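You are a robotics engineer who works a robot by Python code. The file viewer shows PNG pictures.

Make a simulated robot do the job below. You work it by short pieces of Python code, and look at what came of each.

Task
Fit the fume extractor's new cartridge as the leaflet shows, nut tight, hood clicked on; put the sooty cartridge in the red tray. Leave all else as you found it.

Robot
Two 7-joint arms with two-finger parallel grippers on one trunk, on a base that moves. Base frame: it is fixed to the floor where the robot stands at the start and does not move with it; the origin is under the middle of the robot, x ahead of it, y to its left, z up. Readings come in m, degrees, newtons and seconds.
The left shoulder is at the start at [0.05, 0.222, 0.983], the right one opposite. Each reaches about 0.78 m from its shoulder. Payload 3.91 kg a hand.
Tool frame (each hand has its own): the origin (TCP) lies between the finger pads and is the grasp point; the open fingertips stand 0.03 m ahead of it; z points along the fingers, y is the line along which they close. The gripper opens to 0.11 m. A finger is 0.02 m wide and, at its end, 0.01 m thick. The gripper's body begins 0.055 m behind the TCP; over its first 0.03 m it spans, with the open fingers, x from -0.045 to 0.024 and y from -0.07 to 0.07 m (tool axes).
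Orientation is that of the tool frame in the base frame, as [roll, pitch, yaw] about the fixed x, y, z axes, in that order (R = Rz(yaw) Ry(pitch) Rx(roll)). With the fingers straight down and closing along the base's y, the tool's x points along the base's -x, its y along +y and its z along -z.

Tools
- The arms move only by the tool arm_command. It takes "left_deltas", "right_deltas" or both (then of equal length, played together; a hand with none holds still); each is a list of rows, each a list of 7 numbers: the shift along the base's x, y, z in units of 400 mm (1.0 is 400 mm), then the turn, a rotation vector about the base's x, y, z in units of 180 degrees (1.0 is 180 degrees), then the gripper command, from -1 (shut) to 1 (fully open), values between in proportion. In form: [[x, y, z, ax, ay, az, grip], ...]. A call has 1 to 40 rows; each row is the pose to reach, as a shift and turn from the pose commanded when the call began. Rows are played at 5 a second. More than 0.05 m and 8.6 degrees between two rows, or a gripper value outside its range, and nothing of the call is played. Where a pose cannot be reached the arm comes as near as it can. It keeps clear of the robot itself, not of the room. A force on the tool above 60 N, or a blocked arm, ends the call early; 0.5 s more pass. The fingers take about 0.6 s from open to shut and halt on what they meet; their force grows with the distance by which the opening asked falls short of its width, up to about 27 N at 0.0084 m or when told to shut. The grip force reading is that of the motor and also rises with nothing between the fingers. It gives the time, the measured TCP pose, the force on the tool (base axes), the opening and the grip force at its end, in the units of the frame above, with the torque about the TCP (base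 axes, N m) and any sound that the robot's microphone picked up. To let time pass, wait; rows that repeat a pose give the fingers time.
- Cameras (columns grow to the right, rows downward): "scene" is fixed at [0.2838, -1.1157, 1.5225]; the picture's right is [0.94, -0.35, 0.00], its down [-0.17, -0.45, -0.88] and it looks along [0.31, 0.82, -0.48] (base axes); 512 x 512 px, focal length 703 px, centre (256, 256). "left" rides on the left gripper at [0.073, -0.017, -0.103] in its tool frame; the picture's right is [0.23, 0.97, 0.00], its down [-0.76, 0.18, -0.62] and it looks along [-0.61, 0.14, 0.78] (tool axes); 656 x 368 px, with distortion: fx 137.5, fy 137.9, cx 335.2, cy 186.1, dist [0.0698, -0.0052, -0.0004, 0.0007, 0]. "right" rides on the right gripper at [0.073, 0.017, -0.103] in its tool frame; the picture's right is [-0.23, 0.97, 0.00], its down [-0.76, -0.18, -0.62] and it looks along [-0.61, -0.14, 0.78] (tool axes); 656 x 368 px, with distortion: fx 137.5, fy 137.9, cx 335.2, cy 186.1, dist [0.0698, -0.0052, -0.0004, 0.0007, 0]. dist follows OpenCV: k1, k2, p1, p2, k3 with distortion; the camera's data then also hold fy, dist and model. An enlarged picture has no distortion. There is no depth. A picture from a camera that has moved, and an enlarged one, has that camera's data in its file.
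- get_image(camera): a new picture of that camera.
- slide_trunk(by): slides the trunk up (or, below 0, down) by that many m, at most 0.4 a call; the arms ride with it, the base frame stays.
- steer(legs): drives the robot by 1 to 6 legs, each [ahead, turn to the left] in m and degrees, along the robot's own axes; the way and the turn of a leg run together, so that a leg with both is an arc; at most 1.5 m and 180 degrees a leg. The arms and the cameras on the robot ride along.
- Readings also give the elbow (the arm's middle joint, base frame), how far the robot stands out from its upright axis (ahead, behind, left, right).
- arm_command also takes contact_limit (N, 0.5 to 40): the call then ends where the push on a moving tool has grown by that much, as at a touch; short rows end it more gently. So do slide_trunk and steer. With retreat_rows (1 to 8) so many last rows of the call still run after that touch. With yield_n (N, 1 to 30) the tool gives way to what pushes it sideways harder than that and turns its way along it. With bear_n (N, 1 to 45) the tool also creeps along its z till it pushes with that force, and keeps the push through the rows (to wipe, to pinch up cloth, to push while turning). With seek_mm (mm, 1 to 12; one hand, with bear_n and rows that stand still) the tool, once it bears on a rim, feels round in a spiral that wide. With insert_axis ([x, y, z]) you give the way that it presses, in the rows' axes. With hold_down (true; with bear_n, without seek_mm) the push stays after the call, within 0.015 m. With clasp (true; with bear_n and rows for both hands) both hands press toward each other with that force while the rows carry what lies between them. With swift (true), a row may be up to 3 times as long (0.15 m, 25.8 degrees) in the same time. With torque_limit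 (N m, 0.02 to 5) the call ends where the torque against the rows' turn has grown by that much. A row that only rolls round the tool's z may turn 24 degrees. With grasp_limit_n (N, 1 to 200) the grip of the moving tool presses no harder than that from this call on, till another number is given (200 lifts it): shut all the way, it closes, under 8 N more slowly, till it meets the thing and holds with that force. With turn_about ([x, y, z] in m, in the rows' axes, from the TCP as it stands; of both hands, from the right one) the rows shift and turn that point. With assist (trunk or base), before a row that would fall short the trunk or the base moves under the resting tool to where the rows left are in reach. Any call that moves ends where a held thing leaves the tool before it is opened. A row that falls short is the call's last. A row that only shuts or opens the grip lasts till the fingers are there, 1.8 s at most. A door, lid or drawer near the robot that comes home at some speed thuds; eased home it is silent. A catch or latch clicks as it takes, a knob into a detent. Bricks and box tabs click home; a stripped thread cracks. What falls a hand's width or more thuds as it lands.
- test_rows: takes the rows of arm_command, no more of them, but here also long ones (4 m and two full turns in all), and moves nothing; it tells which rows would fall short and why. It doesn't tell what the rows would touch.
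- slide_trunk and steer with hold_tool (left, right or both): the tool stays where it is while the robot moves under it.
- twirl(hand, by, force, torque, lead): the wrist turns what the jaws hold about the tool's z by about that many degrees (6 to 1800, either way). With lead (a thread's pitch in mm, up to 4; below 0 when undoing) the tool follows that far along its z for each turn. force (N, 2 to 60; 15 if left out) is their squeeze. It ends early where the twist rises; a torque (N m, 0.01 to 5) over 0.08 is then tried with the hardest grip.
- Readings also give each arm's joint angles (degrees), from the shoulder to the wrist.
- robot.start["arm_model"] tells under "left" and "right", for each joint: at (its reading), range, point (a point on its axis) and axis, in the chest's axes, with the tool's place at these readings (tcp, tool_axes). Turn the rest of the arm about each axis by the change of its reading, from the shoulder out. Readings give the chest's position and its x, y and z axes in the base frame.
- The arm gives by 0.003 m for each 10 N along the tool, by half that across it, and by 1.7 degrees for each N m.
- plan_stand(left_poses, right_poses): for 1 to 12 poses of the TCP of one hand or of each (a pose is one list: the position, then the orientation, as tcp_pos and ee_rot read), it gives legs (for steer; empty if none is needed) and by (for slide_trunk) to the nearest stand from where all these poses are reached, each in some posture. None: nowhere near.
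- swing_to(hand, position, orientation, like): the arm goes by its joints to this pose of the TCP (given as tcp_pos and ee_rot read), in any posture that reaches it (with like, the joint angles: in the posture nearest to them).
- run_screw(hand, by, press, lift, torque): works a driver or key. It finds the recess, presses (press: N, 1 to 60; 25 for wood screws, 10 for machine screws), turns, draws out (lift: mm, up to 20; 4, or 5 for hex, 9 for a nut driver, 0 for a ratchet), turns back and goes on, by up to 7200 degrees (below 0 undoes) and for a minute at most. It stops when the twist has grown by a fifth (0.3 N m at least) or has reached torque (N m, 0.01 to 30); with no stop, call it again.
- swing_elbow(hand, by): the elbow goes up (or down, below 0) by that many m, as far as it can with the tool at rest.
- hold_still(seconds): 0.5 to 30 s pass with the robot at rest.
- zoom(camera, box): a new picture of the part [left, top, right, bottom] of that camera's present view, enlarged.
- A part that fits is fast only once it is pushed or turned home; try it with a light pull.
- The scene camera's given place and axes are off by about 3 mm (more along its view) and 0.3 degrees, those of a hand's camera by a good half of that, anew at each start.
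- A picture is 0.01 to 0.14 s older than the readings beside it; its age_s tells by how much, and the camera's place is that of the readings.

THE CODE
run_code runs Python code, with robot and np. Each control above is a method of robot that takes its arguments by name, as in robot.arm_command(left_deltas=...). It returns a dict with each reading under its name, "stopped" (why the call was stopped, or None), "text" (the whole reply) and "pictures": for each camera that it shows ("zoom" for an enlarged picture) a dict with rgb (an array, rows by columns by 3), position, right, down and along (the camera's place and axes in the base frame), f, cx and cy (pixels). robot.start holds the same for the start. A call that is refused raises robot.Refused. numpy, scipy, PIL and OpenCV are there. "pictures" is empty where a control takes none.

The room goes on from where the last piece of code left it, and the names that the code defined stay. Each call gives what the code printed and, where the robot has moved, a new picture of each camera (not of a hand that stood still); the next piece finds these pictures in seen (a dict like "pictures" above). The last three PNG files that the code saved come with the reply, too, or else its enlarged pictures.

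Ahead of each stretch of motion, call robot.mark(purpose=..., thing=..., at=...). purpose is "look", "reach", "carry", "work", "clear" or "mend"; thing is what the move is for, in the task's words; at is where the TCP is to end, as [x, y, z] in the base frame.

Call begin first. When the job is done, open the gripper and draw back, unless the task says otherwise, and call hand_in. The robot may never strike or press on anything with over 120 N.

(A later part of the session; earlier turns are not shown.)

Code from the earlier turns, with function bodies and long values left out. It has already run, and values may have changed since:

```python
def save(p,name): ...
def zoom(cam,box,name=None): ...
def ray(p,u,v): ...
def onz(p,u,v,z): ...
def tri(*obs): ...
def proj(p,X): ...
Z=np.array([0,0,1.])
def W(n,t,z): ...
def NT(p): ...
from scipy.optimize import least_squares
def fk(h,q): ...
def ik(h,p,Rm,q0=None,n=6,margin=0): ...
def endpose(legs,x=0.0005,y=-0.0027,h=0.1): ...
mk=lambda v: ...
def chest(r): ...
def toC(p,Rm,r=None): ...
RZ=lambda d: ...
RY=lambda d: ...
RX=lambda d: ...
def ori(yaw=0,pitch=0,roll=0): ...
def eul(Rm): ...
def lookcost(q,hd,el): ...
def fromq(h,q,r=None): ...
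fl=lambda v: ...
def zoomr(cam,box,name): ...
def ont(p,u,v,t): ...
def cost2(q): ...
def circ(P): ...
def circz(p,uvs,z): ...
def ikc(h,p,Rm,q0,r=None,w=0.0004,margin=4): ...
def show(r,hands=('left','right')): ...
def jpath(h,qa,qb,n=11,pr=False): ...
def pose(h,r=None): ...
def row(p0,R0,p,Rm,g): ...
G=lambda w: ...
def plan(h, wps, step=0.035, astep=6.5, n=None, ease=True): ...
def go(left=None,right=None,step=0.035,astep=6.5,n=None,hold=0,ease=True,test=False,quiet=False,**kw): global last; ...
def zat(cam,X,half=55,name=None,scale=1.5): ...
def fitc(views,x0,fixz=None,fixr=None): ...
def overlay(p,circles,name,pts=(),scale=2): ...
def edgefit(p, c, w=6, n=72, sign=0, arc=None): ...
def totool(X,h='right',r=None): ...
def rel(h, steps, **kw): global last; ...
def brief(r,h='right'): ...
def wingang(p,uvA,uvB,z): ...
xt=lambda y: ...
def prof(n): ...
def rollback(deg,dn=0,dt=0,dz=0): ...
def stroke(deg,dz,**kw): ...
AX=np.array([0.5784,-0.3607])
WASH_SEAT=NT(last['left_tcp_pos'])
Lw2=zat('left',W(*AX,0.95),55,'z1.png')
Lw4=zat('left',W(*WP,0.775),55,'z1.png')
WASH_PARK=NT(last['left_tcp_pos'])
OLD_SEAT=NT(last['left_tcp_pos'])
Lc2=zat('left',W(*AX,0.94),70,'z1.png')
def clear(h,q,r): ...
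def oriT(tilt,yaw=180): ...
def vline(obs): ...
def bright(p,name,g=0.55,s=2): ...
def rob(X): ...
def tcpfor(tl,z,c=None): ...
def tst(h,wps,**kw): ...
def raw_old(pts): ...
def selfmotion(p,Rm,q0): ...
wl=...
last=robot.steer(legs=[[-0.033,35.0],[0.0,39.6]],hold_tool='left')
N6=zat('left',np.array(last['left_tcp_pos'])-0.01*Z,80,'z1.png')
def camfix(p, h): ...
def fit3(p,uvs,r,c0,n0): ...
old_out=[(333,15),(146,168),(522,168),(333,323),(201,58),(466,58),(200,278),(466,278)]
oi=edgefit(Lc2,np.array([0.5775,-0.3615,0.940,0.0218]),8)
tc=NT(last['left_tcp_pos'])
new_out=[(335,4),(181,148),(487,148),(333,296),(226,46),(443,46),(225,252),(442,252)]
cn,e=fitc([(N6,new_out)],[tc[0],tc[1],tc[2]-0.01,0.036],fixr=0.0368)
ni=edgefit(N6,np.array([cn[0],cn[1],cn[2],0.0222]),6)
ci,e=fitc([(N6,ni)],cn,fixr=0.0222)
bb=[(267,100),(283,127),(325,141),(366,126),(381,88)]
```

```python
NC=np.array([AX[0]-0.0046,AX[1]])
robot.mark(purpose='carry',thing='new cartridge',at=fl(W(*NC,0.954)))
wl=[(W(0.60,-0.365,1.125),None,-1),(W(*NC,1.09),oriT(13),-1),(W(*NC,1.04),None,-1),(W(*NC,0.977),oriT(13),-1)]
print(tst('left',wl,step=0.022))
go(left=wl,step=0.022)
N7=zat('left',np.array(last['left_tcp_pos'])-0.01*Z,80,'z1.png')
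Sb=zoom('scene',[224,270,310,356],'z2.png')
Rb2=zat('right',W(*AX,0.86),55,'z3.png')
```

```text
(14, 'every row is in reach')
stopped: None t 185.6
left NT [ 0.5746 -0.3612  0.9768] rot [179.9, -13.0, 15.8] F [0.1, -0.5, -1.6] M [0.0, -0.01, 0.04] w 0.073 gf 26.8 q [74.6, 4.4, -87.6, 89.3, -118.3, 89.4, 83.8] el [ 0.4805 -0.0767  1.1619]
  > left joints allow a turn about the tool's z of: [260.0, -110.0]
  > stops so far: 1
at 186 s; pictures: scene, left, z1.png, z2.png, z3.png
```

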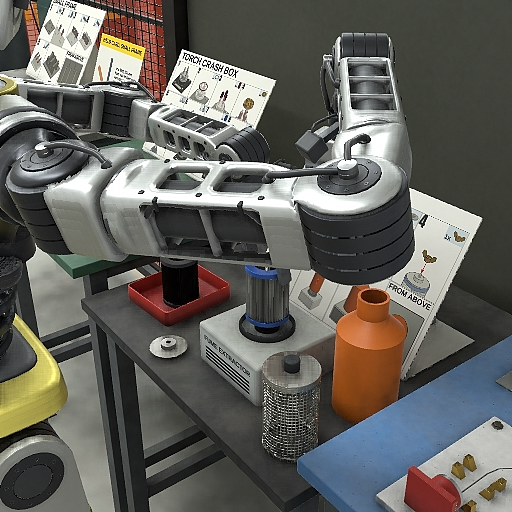

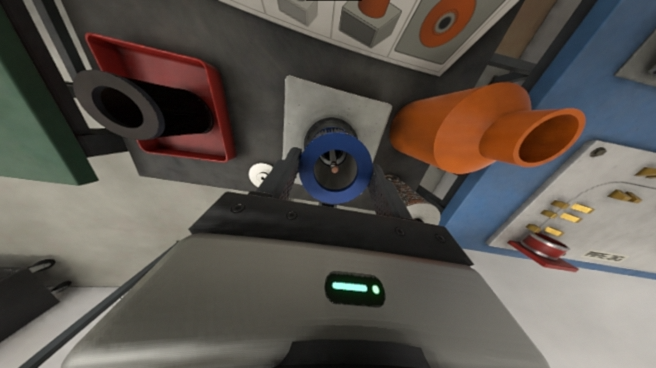

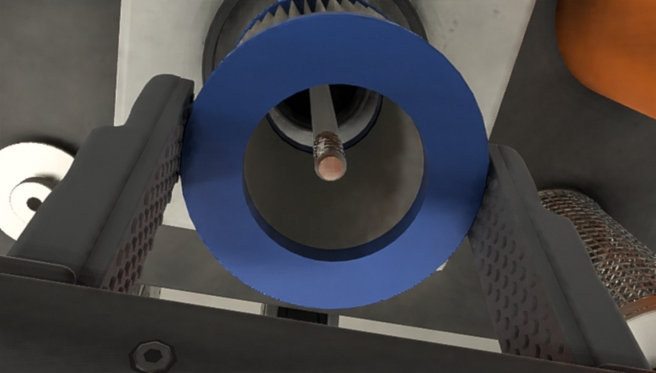

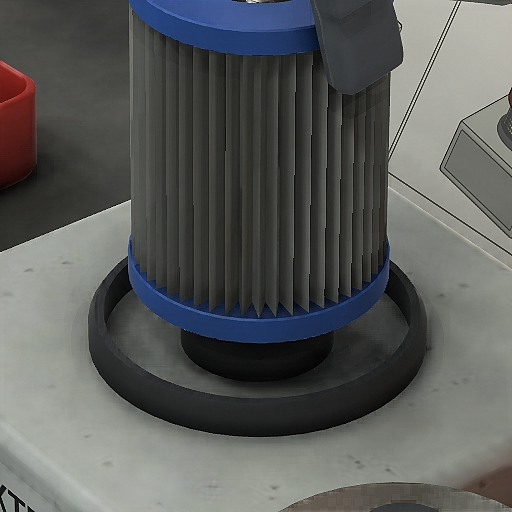

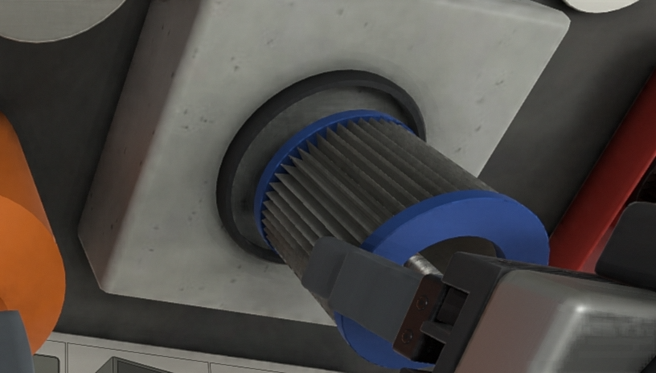

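```python
r=rel('left',[(-0.0003*min(1,k/2),0.0002*min(1,k/2),-0.0028*k,0,-1) for k in range(1,11)],contact_limit=6);show(r,['left'])
Sb=zoom('scene',[224,270,310,356],'z2.png')
N7=zat('left',np.array(last['left_tcp_pos'])-0.01*Z,80,'z1.png')
```

```text
stopped: stopped in row 10 (left hand): the force on the tool changed by as much as was asked; the commanded pose now lies on the row's line, as far along as the tool got t 188.5
left NT [ 0.5747 -0.3618  0.9533] rot [179.9, -13.0, 15.7] F [0.8, 0.0, 0.3] M [0.01, 0.03, 0.0] w 0.073 gf 27.2 q [72.4, 4.3, -89.4, 87.8, -120.4, 87.0, 83.6] el [ 0.4775 -0.0787  1.1534]
  > left joints allow a turn about the tool's z of: [260.0, -110.0]
  > stops so far: 1
  > stopped in row 10 (left hand): the force on the tool changed by as much as was asked; the commanded pose now lies on the row's line, as far along as the tool got
at 188 s; pictures: scene, left, z2.png, z1.png
```

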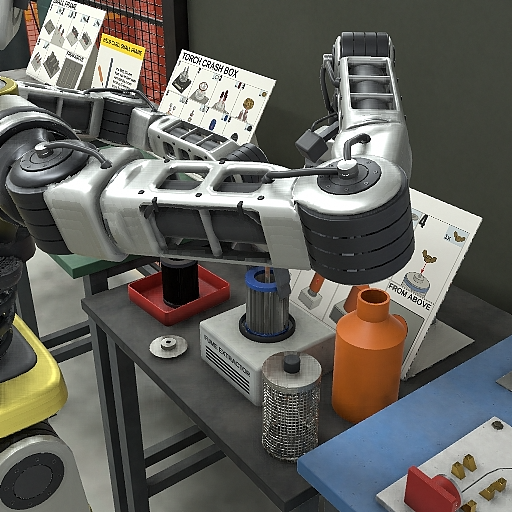

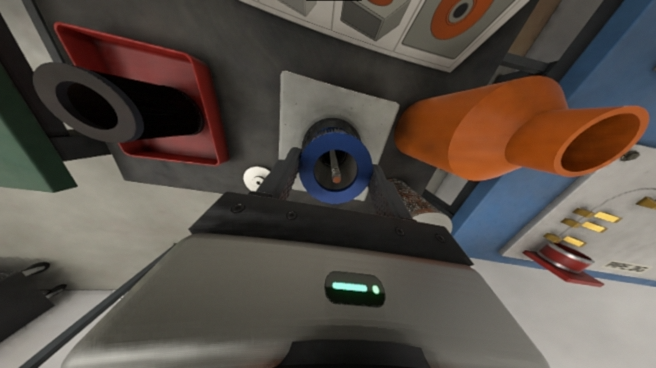

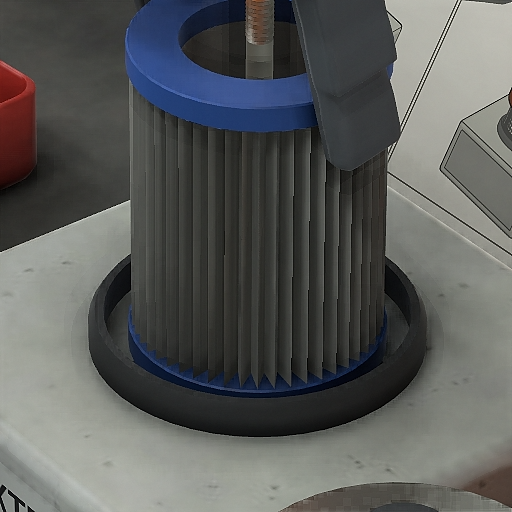

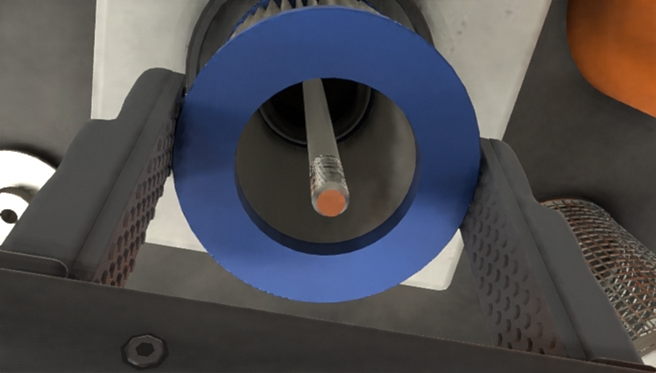

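```python
robot.mark(purpose='clear',thing='new cartridge',at=fl(W(*NC,1.01)))
rel('left',[(0,0,0,0,G(0.097))])
robot.mark(purpose='reach',thing='washer',at=fl(W(WASH_PARK[0],WASH_PARK[1],0.798)))
wl=[(W(NC[0]-0.004,NC[1]+0.003,1.005),oriT(11),G(0.097)),(W(0.52,-0.285,1.015),oriT(5),G(0.07)),(W(0.467,-0.225,0.93),ori(180),G(0.046)),(W(WASH_PARK[0],WASH_PARK[1],0.83),ori(180),G(0.044))]
print(tst('left',wl,step=0.032))
go(left=wl,step=0.032)
Lw5=zat('left',W(WASH_PARK[0],WASH_PARK[1],0.775),55,'z1.png')
Sb2=zoom('scene',[224,250,310,336],'z2.png')
```

```text
(15, 'every row is in reach')
stopped: None t 192.5
left NT [ 0.4645 -0.2201  0.83  ] rot [-179.7, -0.1, 15.8] F [0.2, -0.4, -0.1] M [0.01, 0.02, -0.01] w 0.0445 gf 0.0 q [54.7, 30.8, -95.1, 108.5, -126.8, 79.3, 82.2] el [0.4035 0.0561 1.0854]
  > left joints allow a turn about the tool's z of: [280.0, -130.0]
  > stops so far: 1
at 192 s; pictures: scene, left, z1.png, z2.png
```

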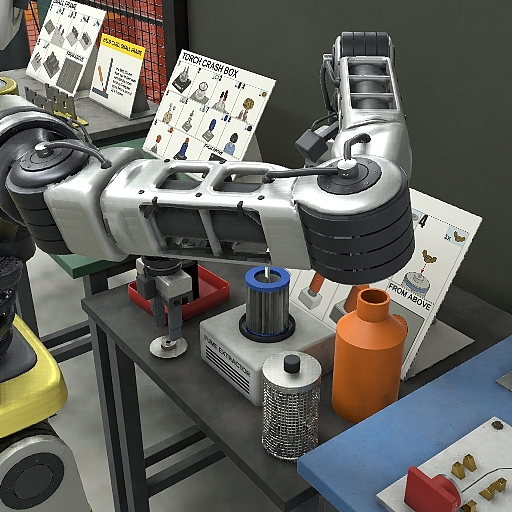

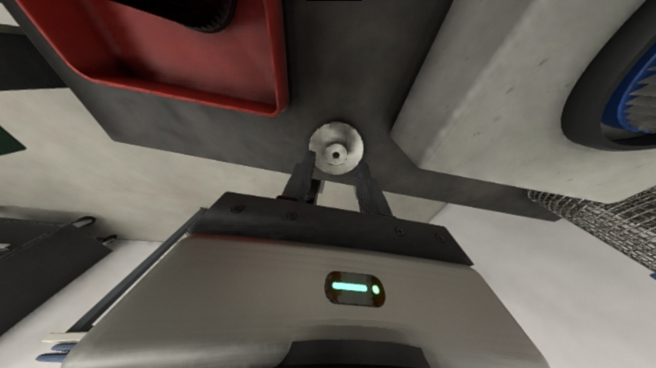

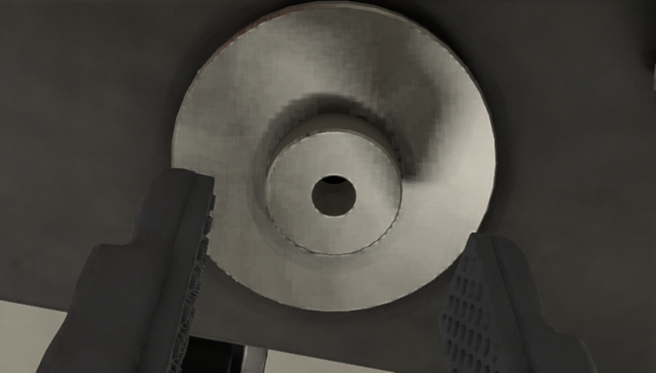

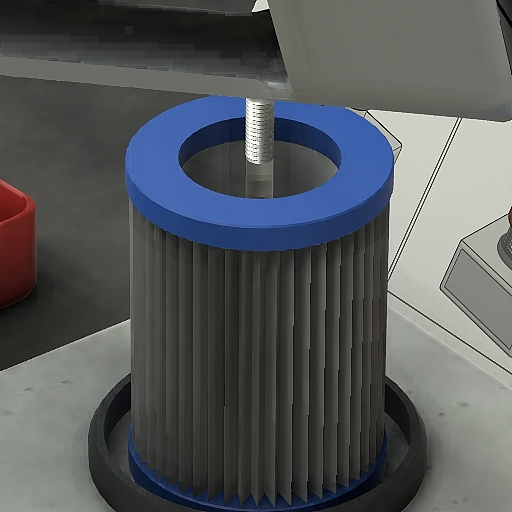

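```python
zb=WASH_PARK[2]-0.0241
ref=NT(onz(Lw4,338,195,zb))-WASH_PARK
now=NT(onz(Lw5,334,195,zb));tc=NT(last['left_tcp_pos'])
d=now-ref-tc;print(ref,now,d)
dz=-0.0315
r=rel('left',[(d[0]*s,d[1]*s,dz*s,0,G(0.042)) for s in prof(4)]);show(r,['left'])
r=rel('left',[(0,0,0,0,-1)]);show(r,['left'])
WASH_PICK=NT(last['left_tcp_pos'])
Lw6=zat('left',np.array(last['left_tcp_pos'])-0.025*Z,55,'z1.png')
assert 0.024<r['left_grip_width']<0.029
robot.mark(purpose='carry',thing='washer',at=fl(W(*AX,0.975)))
wl=[(W(0.463,-0.221,0.87),None,-1),(W(0.485,-0.245,0.98),None,-1),(W(0.555,-0.335,1.018),None,-1),(W(*AX,1.003),ori(180),-1)]
go(left=wl,step=0.03)
Lw7=zat('left',np.array(last['left_tcp_pos'])-0.025*Z,55,'z2.png')
Rw7=zat('right',W(*AX,0.96),55,'z3.png')
```

```text
[-0.001  -0.0014 -0.0241] [ 0.4604 -0.2219  0.7762] [-0.0032 -0.0003 -0.0297]
stopped: None t 193.6
left NT [ 0.4589 -0.2201  0.7984] rot [-179.7, -0.1, 15.8] F [0.4, -0.6, -0.6] M [0.0, 0.01, 0.02] w 0.0418 gf 0.1 q [52.7, 29.6, -97.9, 104.5, -129.5, 75.2, 82.1] el [0.4053 0.0502 1.0775]
  > left joints allow a turn about the tool's z of: [280.0, -120.0]
  > stops so far: 1
stopped: None t 194.6
left NT [ 0.4589 -0.2201  0.7983] rot [-179.8, -0.1, 15.8] F [-0.5, -0.4, 1.1] M [-0.03, 0.01, -0.02] w 0.0274 gf 26.7 q [52.7, 29.6, -97.8, 104.5, -129.5, 75.1, 82.0] el [0.404  0.0485 1.0751]
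  > left joints allow a turn about the tool's z of: [280.0, -120.0]
  > stops so far: 1
stopped: None t 198.4
left NT [ 0.5785 -0.3611  1.0016] rot [-179.8, -0.1, 15.8] F [0.0, -0.1, -0.9] M [0.0, -0.03, -0.01] w 0.0273 gf 26.0 q [76.6, 2.0, -82.1, 79.0, -104.7, 94.6, 74.8] el [ 0.4851 -0.0874  1.1737]
  > left joints allow a turn about the tool's z of: [240.0, -100.0]
  > stops so far: 1
at 198 s; pictures: scene, left, z1.png, z2.png, z3.png
```

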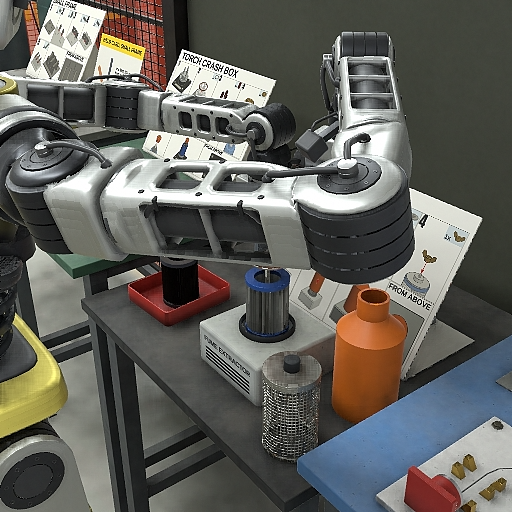

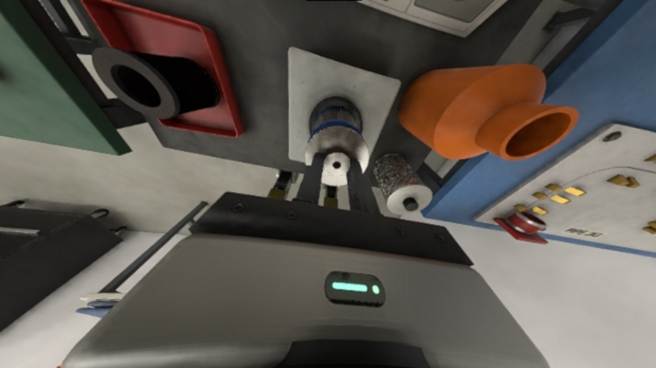

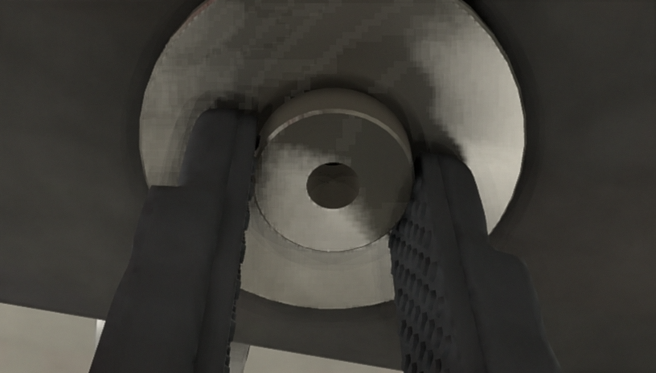

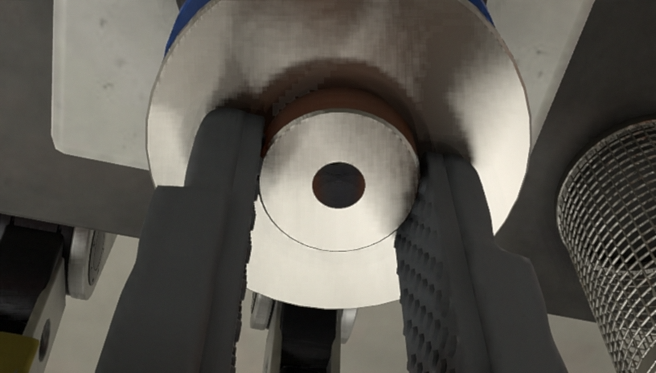

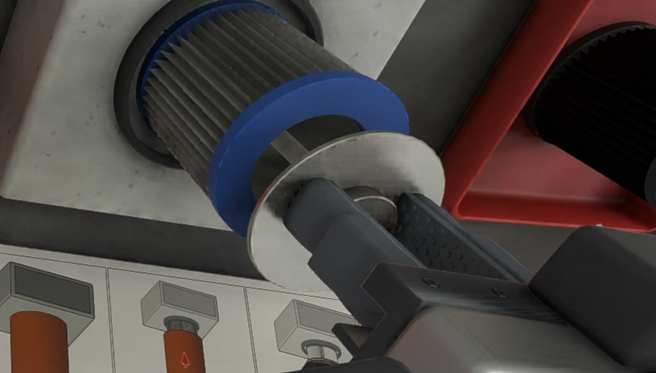

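```python
Lw8=zoom('left',[275,98,395,165+0],'z1.png')
tc=NT(last['left_tcp_pos'])
bp=edgefit(Lw7,np.array([tc[0]+0.001,tc[1]-0.0015,tc[2]-0.022,0.0138]),10,arc=(90,270))
cb,e=fitc([(Lw7,[(338,111),(259,180),(419,180),(338,251),(282,131),(396,131),(283,230),(396,230)])],[tc[0],tc[1],0.98,0.0136],fixr=0.01385);print('boss L',cb,e,cb[:3]-tc)
cb0,e=fitc([(Lw2,[(338,125),(261,191),(415,191),(338,258),(284,144),(393,144),(284,238),(393,238)])],[tc[0],tc[1],0.95,0.0136],fixr=0.01385);print('boss seated',cb0,e,cb0[:3]-WASH_SEAT)
zd=0.943+(cb[2]-cb0[2])
dR=edgefit(Rw7,np.array([0.579,-0.366,zd,0.0342]),10,arc=(60,290))
dpts=[(392,131),(445,175),(248,232),(290,168),(340,139),(262,275),(430,147)]
rpts=[(350,77),(409,120),(214,185),(250,125),(300,90),(390,92),(222,218)]
print('disc R',zd,circz(Rw7,dpts,zd),'ring R',circz(Rw7,rpts,0.940))
overlay(Rw7,[(*circz(Rw7,dpts,zd)[0],zd,0.0345),(*circz(Rw7,rpts,0.94)[0],0.94,0.0368)],'z2.png')
overlay(Lw8,[(cb[0],cb[1],zd,0.0345),(cb0[0],cb0[1],0.94,0.0368),(cb0[0],cb0[1],0.85,0.048),(cb0[0],cb0[1],0.846,0.0368)],'z1.png')
```

```text
boss L [ 0.5813 -0.3627  0.9804  0.0138] 8e-05 [ 0.0029 -0.0016 -0.0212]
boss seated [ 0.5771 -0.3628  0.95    0.0138] 6e-05 [-0.0018 -0.0024 -0.0266]
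disc R 0.9734004685773527 (array([ 0.5833, -0.3644]), 0.034) ring R (array([ 0.5799, -0.362 ]), 0.0366)
at 198 s; pictures: z2.png, z1.png
```

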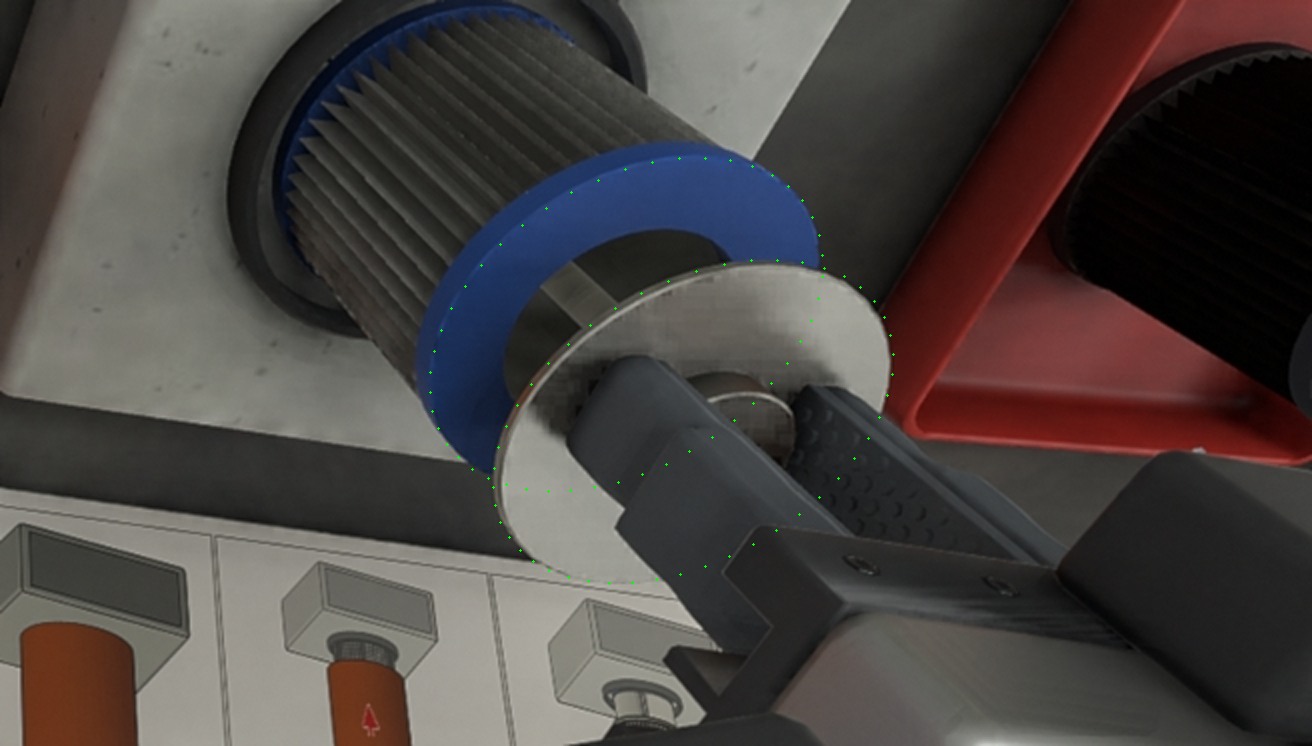

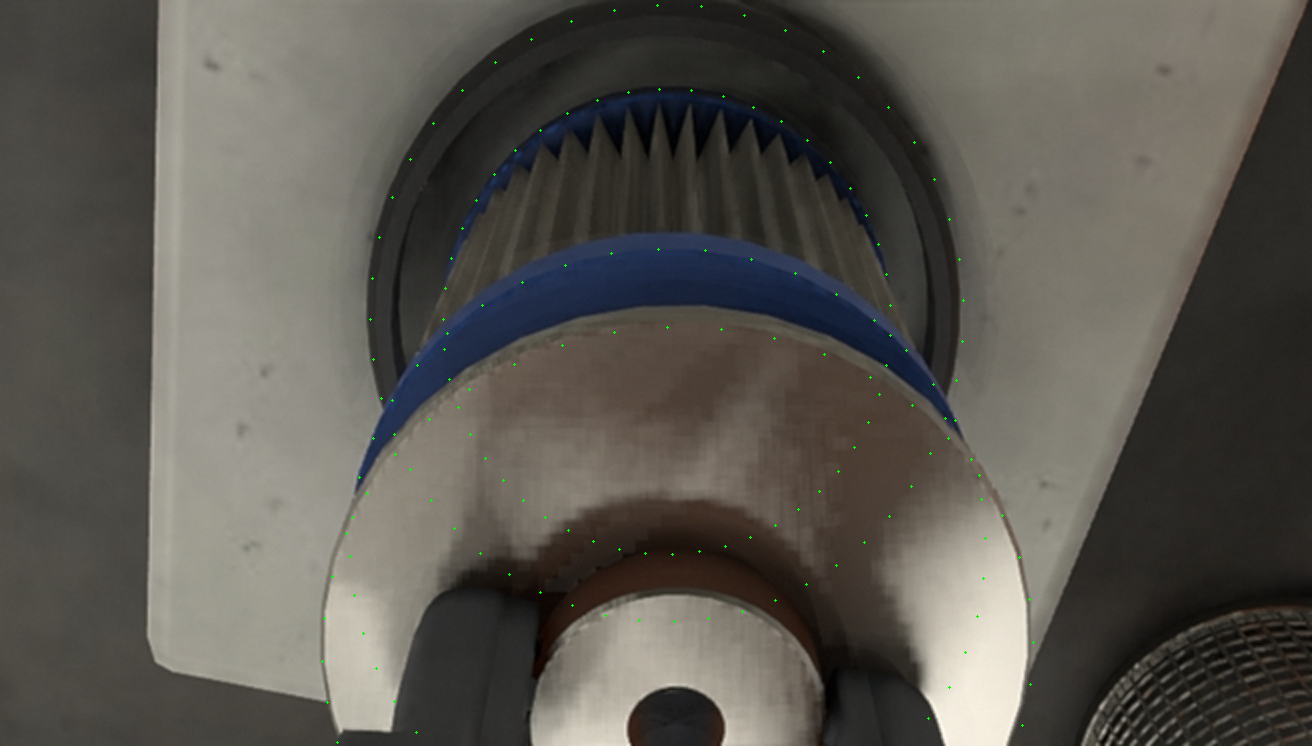

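```python
st=[(-0.0025,0.0002,-0.001,0,-1),(-0.0038,0.0003,-0.003,0,-1)]+[(-0.0038,0.0003,-0.003-0.003*k,0,-1) for k in range(1,11)]
r=rel('left',st,contact_limit=4);show(r,['left'])
Lw9=zat('left',np.array(last['left_tcp_pos'])-0.025*Z,55,'z1.png')
Sb3=zoom('scene',[224,250,310,336],'z2.png')
```

```text
stopped: stopped in row 12 (left hand): the force on the tool changed by as much as was asked; the commanded pose now lies on the row's line, as far along as the tool got t 201.4
left NT [ 0.5743 -0.3621  0.973 ] rot [179.8, 0.2, 15.8] F [-1.2, 0.5, -0.8] M [0.0, -0.01, 0.0] w 0.0273 gf 26.8 q [73.8, 2.5, -84.1, 78.9, -106.6, 91.7, 74.7] el [ 0.4795 -0.0896  1.1606]
  > left joints allow a turn about the tool's z of: [240.0, -100.0]
  > stops so far: 1
  > stopped in row 12 (left hand): the force on the tool changed by as much as was asked; the commanded pose now lies on the row's line, as far along as the tool got
at 201 s; pictures: scene, left, z1.png, z2.png
```

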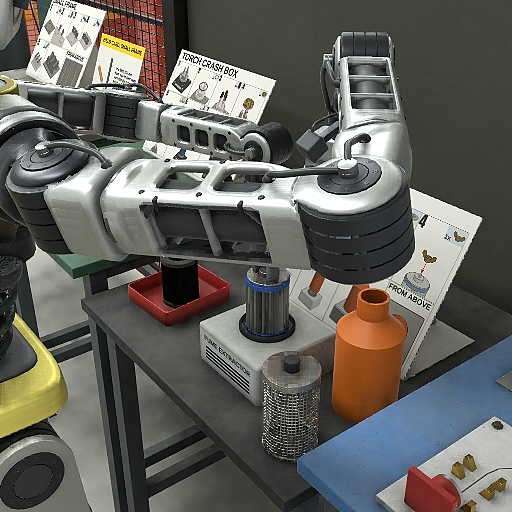

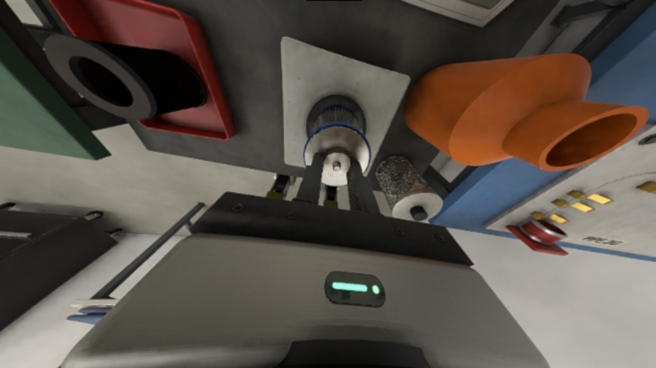

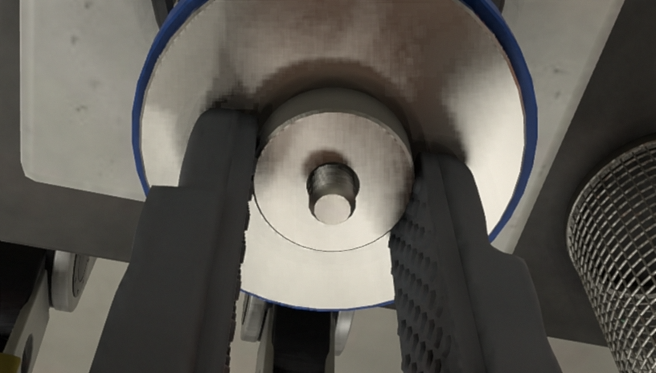

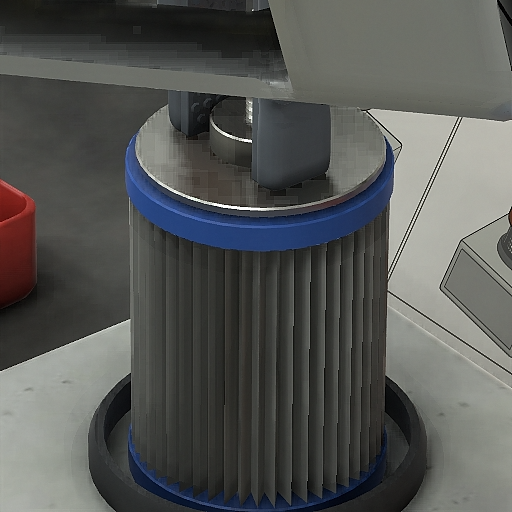

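```python
robot.mark(purpose='clear',thing='washer',at=fl(W(0.56,-0.12,1.07)))
rel('left',[(0,0,0,0,G(0.048))])
robot.mark(purpose='carry',thing='wing nut',at=fl(W(*AX,0.988)))
wl=[(W(0.574,-0.358,1.01),None,G(0.05)),(W(0.57,-0.26,1.06),None,G(0.08)),(W(0.56,-0.12,1.07),ori(180),1.0)]
wr=[(W(0.553,-0.50,1.11),None,-1),(W(0.576,-0.375,1.04),None,-1),(W(0.5783,-0.3606,1.002),ori(22),-1)]
go(left=wl,right=wr,step=0.028,test=True)
go(left=wl,right=wr,step=0.028)
Rn7=zat('right',W(*AX,0.968),55,'z1.png')
Ln7=zat('left',W(*AX,0.965),55,'z2.png')
Sn7=zoom('scene',[224,225,310,311],'z3.png')
```

```text
14 rows: every row is in reach
stopped: None t 205.4
left NT [ 0.5598 -0.1174  1.0717] rot [179.8, -0.1, 15.9] F [-0.2, 1.0, -0.4] M [0.01, -0.02, -0.01] w 0.1098 gf 0.1 q [79.4, 46.5, -73.2, 110.1, -93.8, 100.8, 61.5] el [0.4099 0.1207 1.2105]
right NT [ 0.5785 -0.3602  1.0018] rot [-179.9, 0.1, -142.2] F [0.3, 0.6, -0.1] M [0.02, -0.05, -0.03] w 0.017 gf 26.7 q [88.6, 23.9, -97.6, 96.9, -92.4, 82.1, -128.1] el [ 0.4802 -0.6241  1.2353]
  > left joints allow a turn about the tool's z of: [230.0, -110.0]
  > right joints allow a turn about the tool's z of: [300.0, -40.0]
  > stops so far: 1
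at 205 s; pictures: scene, right, left, z1.png, z2.png, z3.png
```

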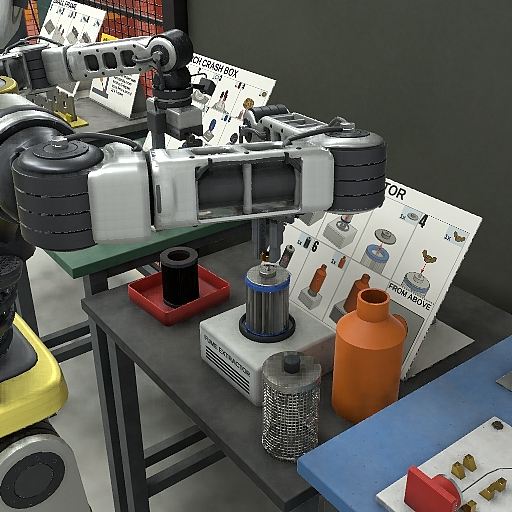

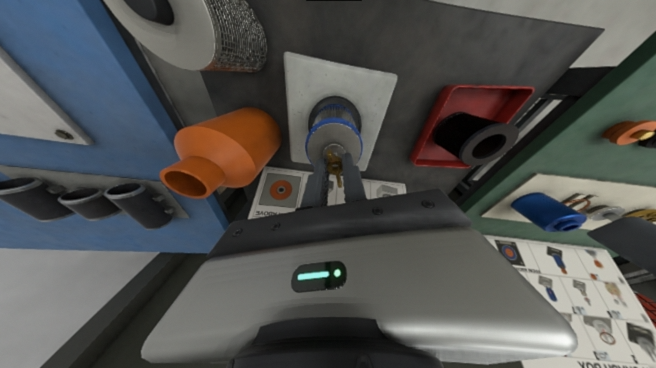

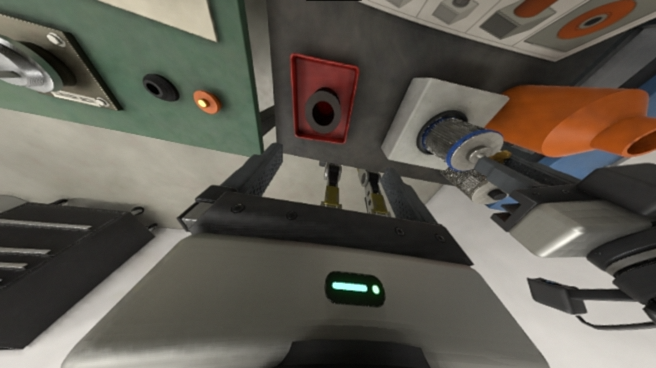

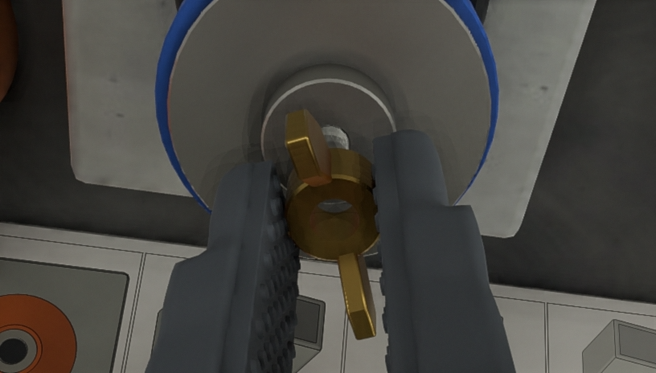

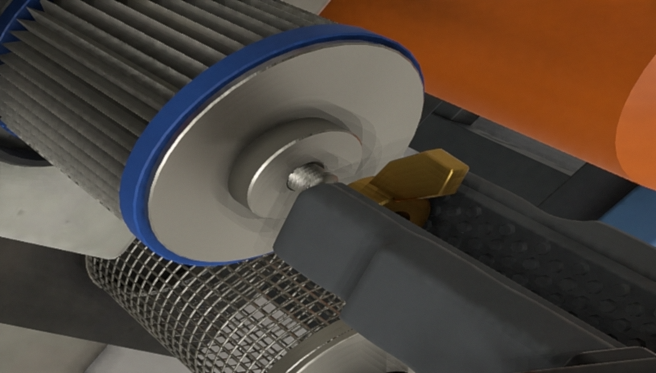

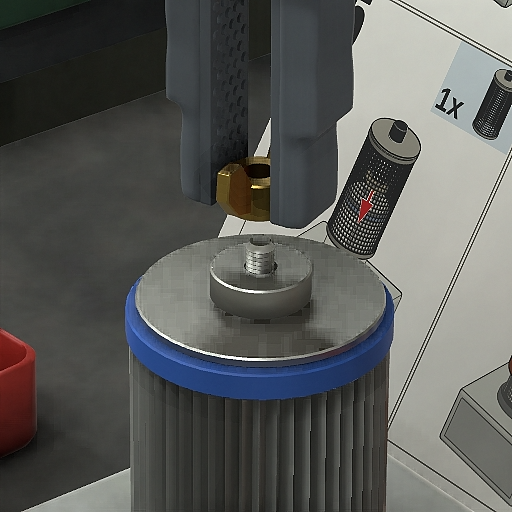

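```python
r=rel('right',[(0,0,-0.002*k,0,-1) for k in range(1,10)],contact_limit=4);brief(r)
Sn8=zoom('scene',[224,225,310,311],'z3.png')
Rn8=zat('right',W(*AX,0.96),55,'z1.png')
```

```text
t 207.7 [ 0.579  -0.3598  0.9887] yaw 22.1 F [-0.5  0.  -1.2] M [-0.01, -0.06, 0.01] w 0.0169 j7 -128.2 stopped in row 9 (right hand): the force on the tool changed by as much as was asked; the commanded pose now lies on the row's line, as far along as the tool got
at 208 s; pictures: scene, right, z3.png, z1.png
```

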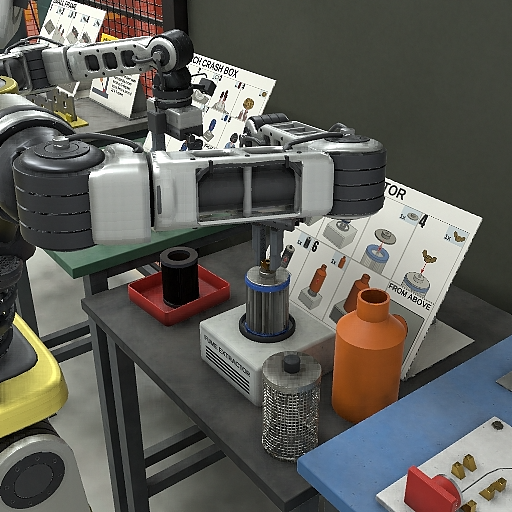

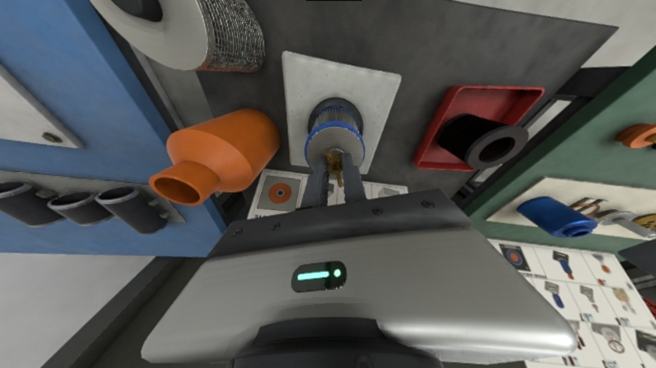

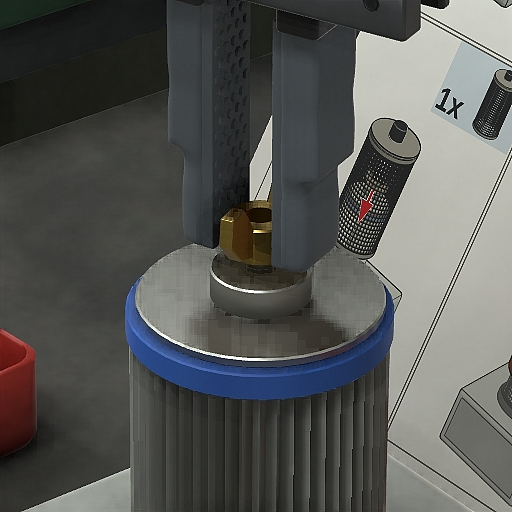

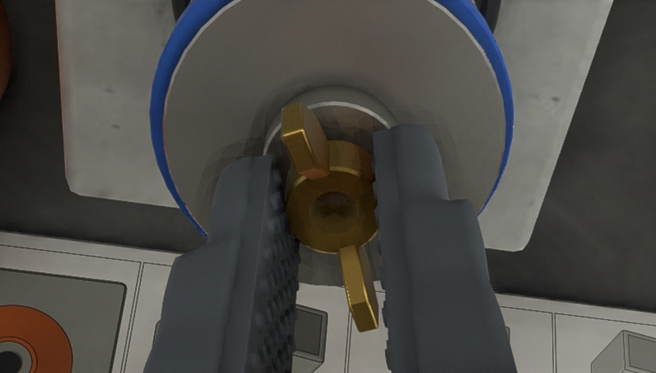

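```python
robot.mark(purpose='work',thing='wing nut',at=fl(W(*AX,0.984)))
ss=prof(16)
r=rel('right',[(0,0,-0.0011*min(1,4*s)-0.00094*s,-270*s,-1) for s in ss],swift=True,torque_limit=0.35);brief(r)
Sn9=zoom('scene',[224,225,310,311],'z3.png')
Rn9=zat('right',W(*AX,0.96),55,'z1.png')
```

```text
t 211.2 [ 0.5791 -0.3607  0.9876] yaw 111.8 F [-2.  -1.7 -3.5] M [0.03, -0.02, 0.03] w 0.0169 j7 141.0
at 211 s; pictures: scene, right, z3.png, z1.png
```

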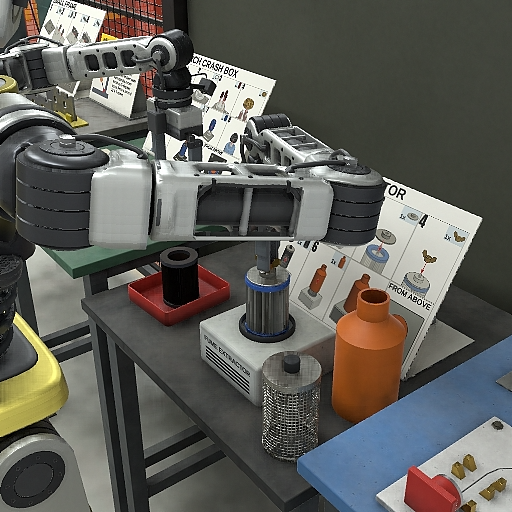

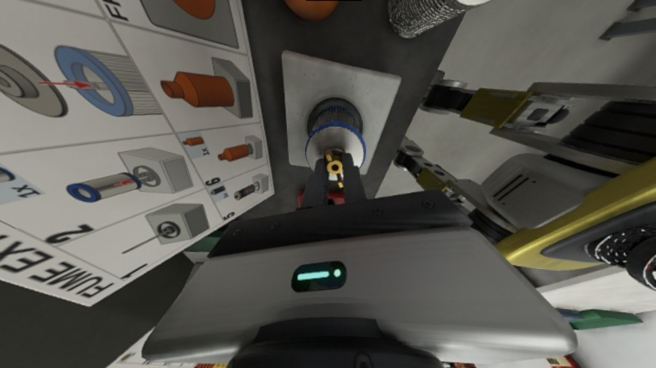

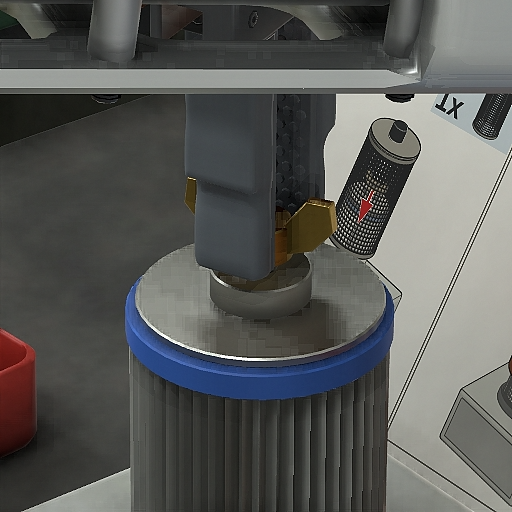

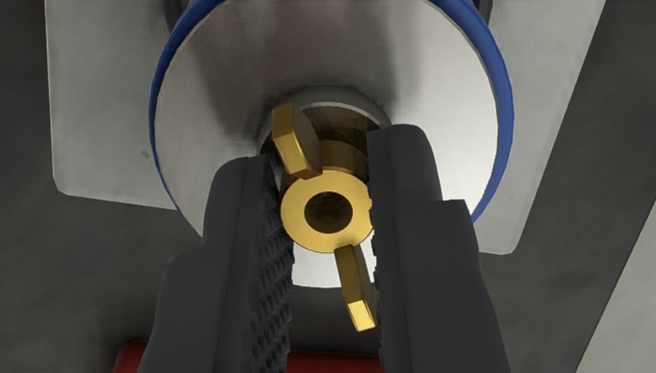

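```python
tight=270;off=(-0.0003,-0.00025)
for i in range(4):
    r=rollback(180,off[0],off[1],0);off=(0,0)
    if r['stopped']: brief(r);break
    r=stroke(-180,-0.000625,torque_limit=0.15);tight+=180;print(tight,end=' ');brief(r)
    if r['stopped']: break
Sn10=zoom('scene',[224,225,310,311],'z3.png')
Rn10=zat('right',W(*AX,0.96),55,'z1.png')
Ln10=zat('left',W(*AX,0.96),55,'z2.png')
```

```text
450 t 217.4 [ 0.578  -0.3609  0.9876] yaw 112.0 F [ 1.6 -1.8  0.3] M [-0.02, -0.03, 0.05] w 0.0171 j7 141.1  
630 t 222.9 [ 0.5783 -0.3604  0.986 ] yaw 112.0 F [ 2.5 -1.   0.1] M [0.01, -0.01, 0.02] w 0.0167 j7 141.0  
810 t 228.5 [ 0.579  -0.3618  0.986 ] yaw 112.1 F [ 2.6 -1.2 -0.8] M [-0.01, -0.02, 0.06] w 0.0165 j7 141.0  
990 t 234.0 [ 0.5792 -0.3617  0.9859] yaw 112.1 F [ 2.8 -2.2 -0.4] M [0.0, 0.0, 0.0] w 0.0167 j7 141.0
at 234 s; pictures: scene, right, z3.png, z1.png, z2.png
```

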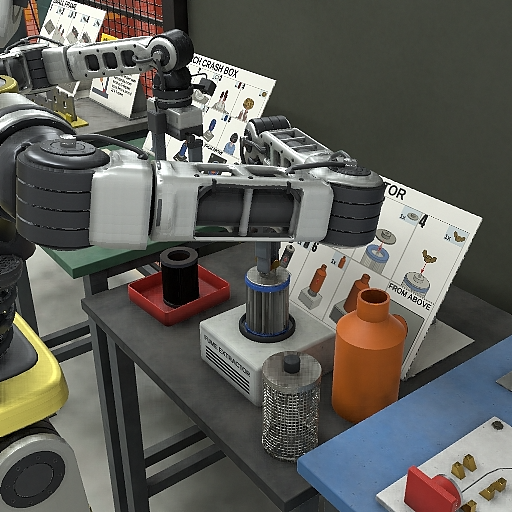

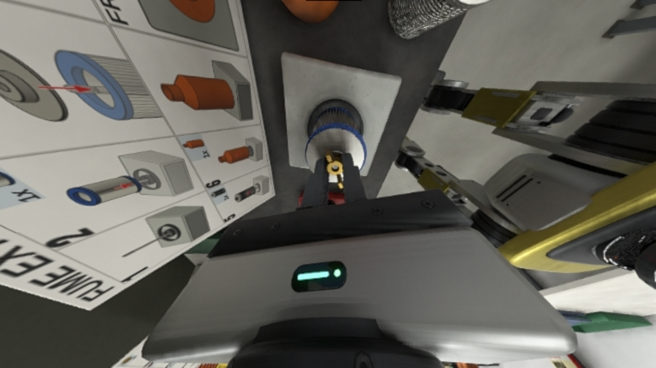

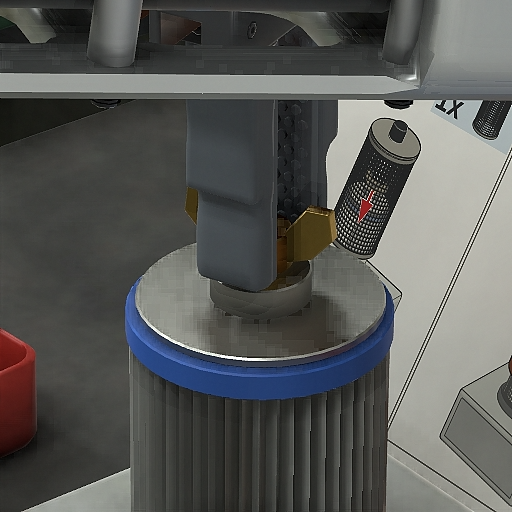

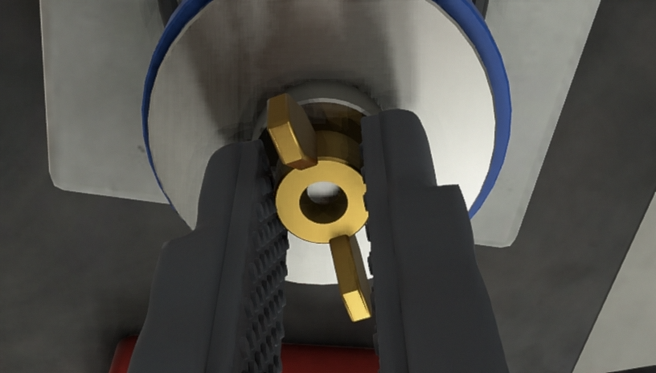

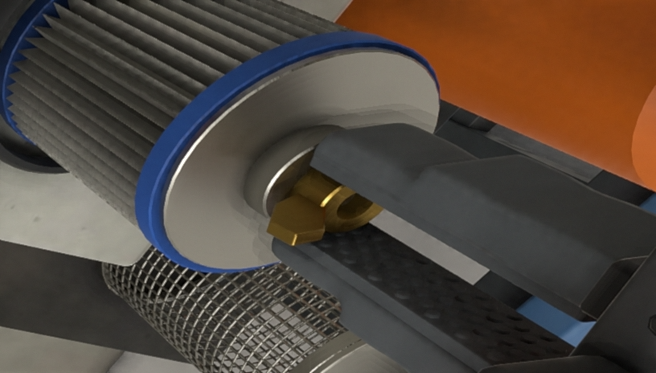

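```python
r=rollback(185,0.00035,-0.00025,0)
r=stroke(-180,-0.000625,torque_limit=0.15);tight+=180;print(tight,end=' ');brief(r)
if not r['stopped']:
    r=rollback(180,0,0,0)
    r=rel('right',[(0,0,0,0,-1)]+[(0,0,-0.00125*7.5*k/360,-7.5*k,-1) for k in range(1,28)],torque_limit=0.2);brief(r)
Sn11=zoom('scene',[224,225,310,311],'z3.png')
Rn11=zat('right',W(*AX,0.96),55,'z1.png')
Ln11=zat('left',W(*AX,0.96),55,'z2.png')
```

```text
1170 t 239.7 [ 0.5785 -0.3605  0.9845] yaw 117.0 F [ 0.5 -0.5  3.4] M [-0.03, 0.03, 0.03] w 0.0168 j7 135.8  
t 248.8 [ 0.5779 -0.3602  0.9841] yaw 94.7 F [-0.1  0.7  0.8] M [-0.01, -0.01, -0.02] w 0.017 j7 158.3
at 249 s; pictures: scene, right, z3.png, z1.png, z2.png
```

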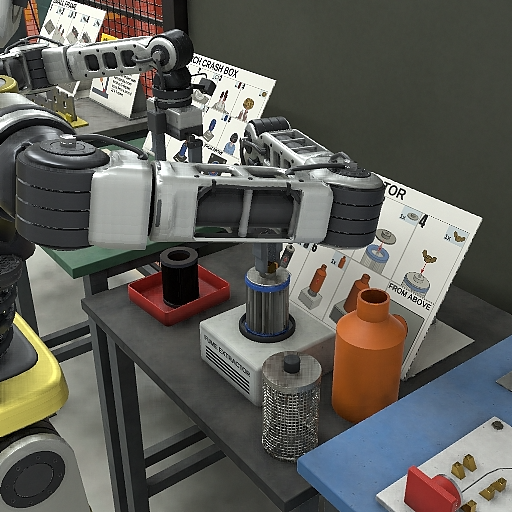

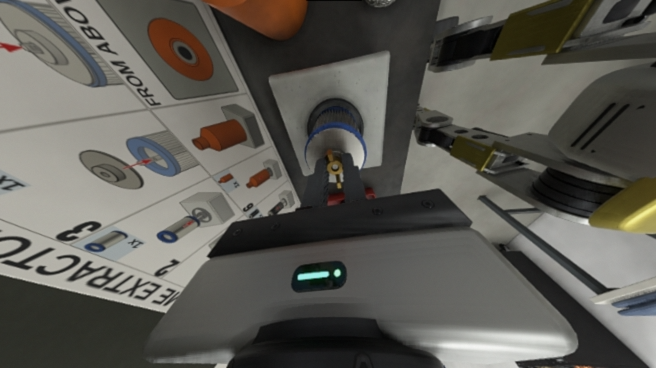

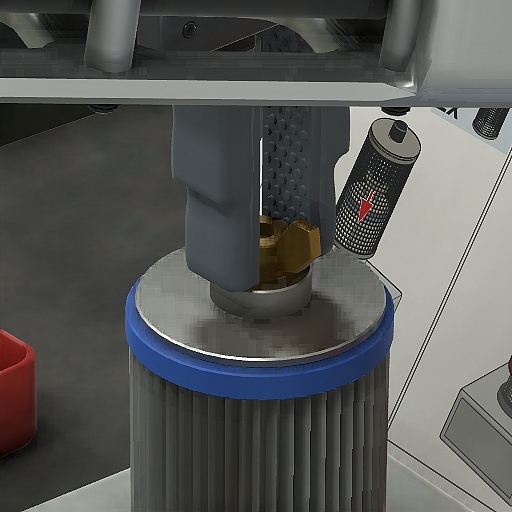

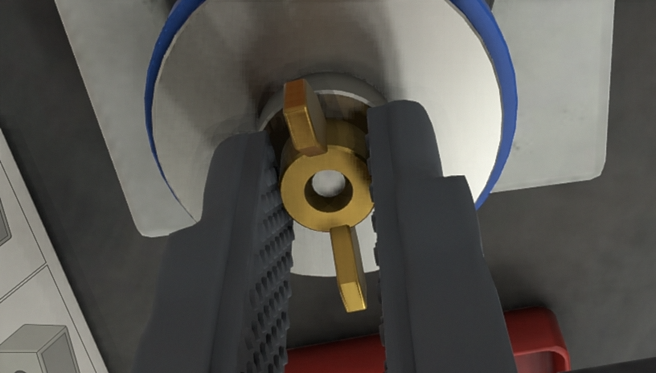

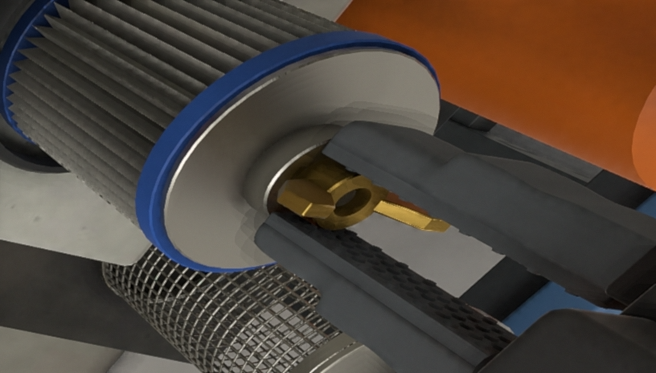

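```python
tight=1372
r=rollback(180,0,0,0)
r=rel('right',[(0,0,0,0,-1)]+[(0,0,-0.00125*6*k/360*0.5,-6*k,-1) for k in range(1,31)],torque_limit=0.2);brief(r)
Sn12=zoom('scene',[224,225,310,311],'z3.png')
Rn12=zat('right',W(*AX,0.96),55,'z1.png')
Ln12=zat('left',W(*AX,0.96),55,'z2.png')
```

```text
t 257.2 [ 0.5793 -0.3599  0.9833] yaw 167.1 F [0.7 0.1 0.3] M [0.01, 0.02, -0.09] w 0.0157 j7 86.1 stopped in row 20 (right hand): the torque grew by the amount asked; the commanded pose is now the measured one
at 257 s; pictures: scene, right, z3.png, z1.png, z2.png
```

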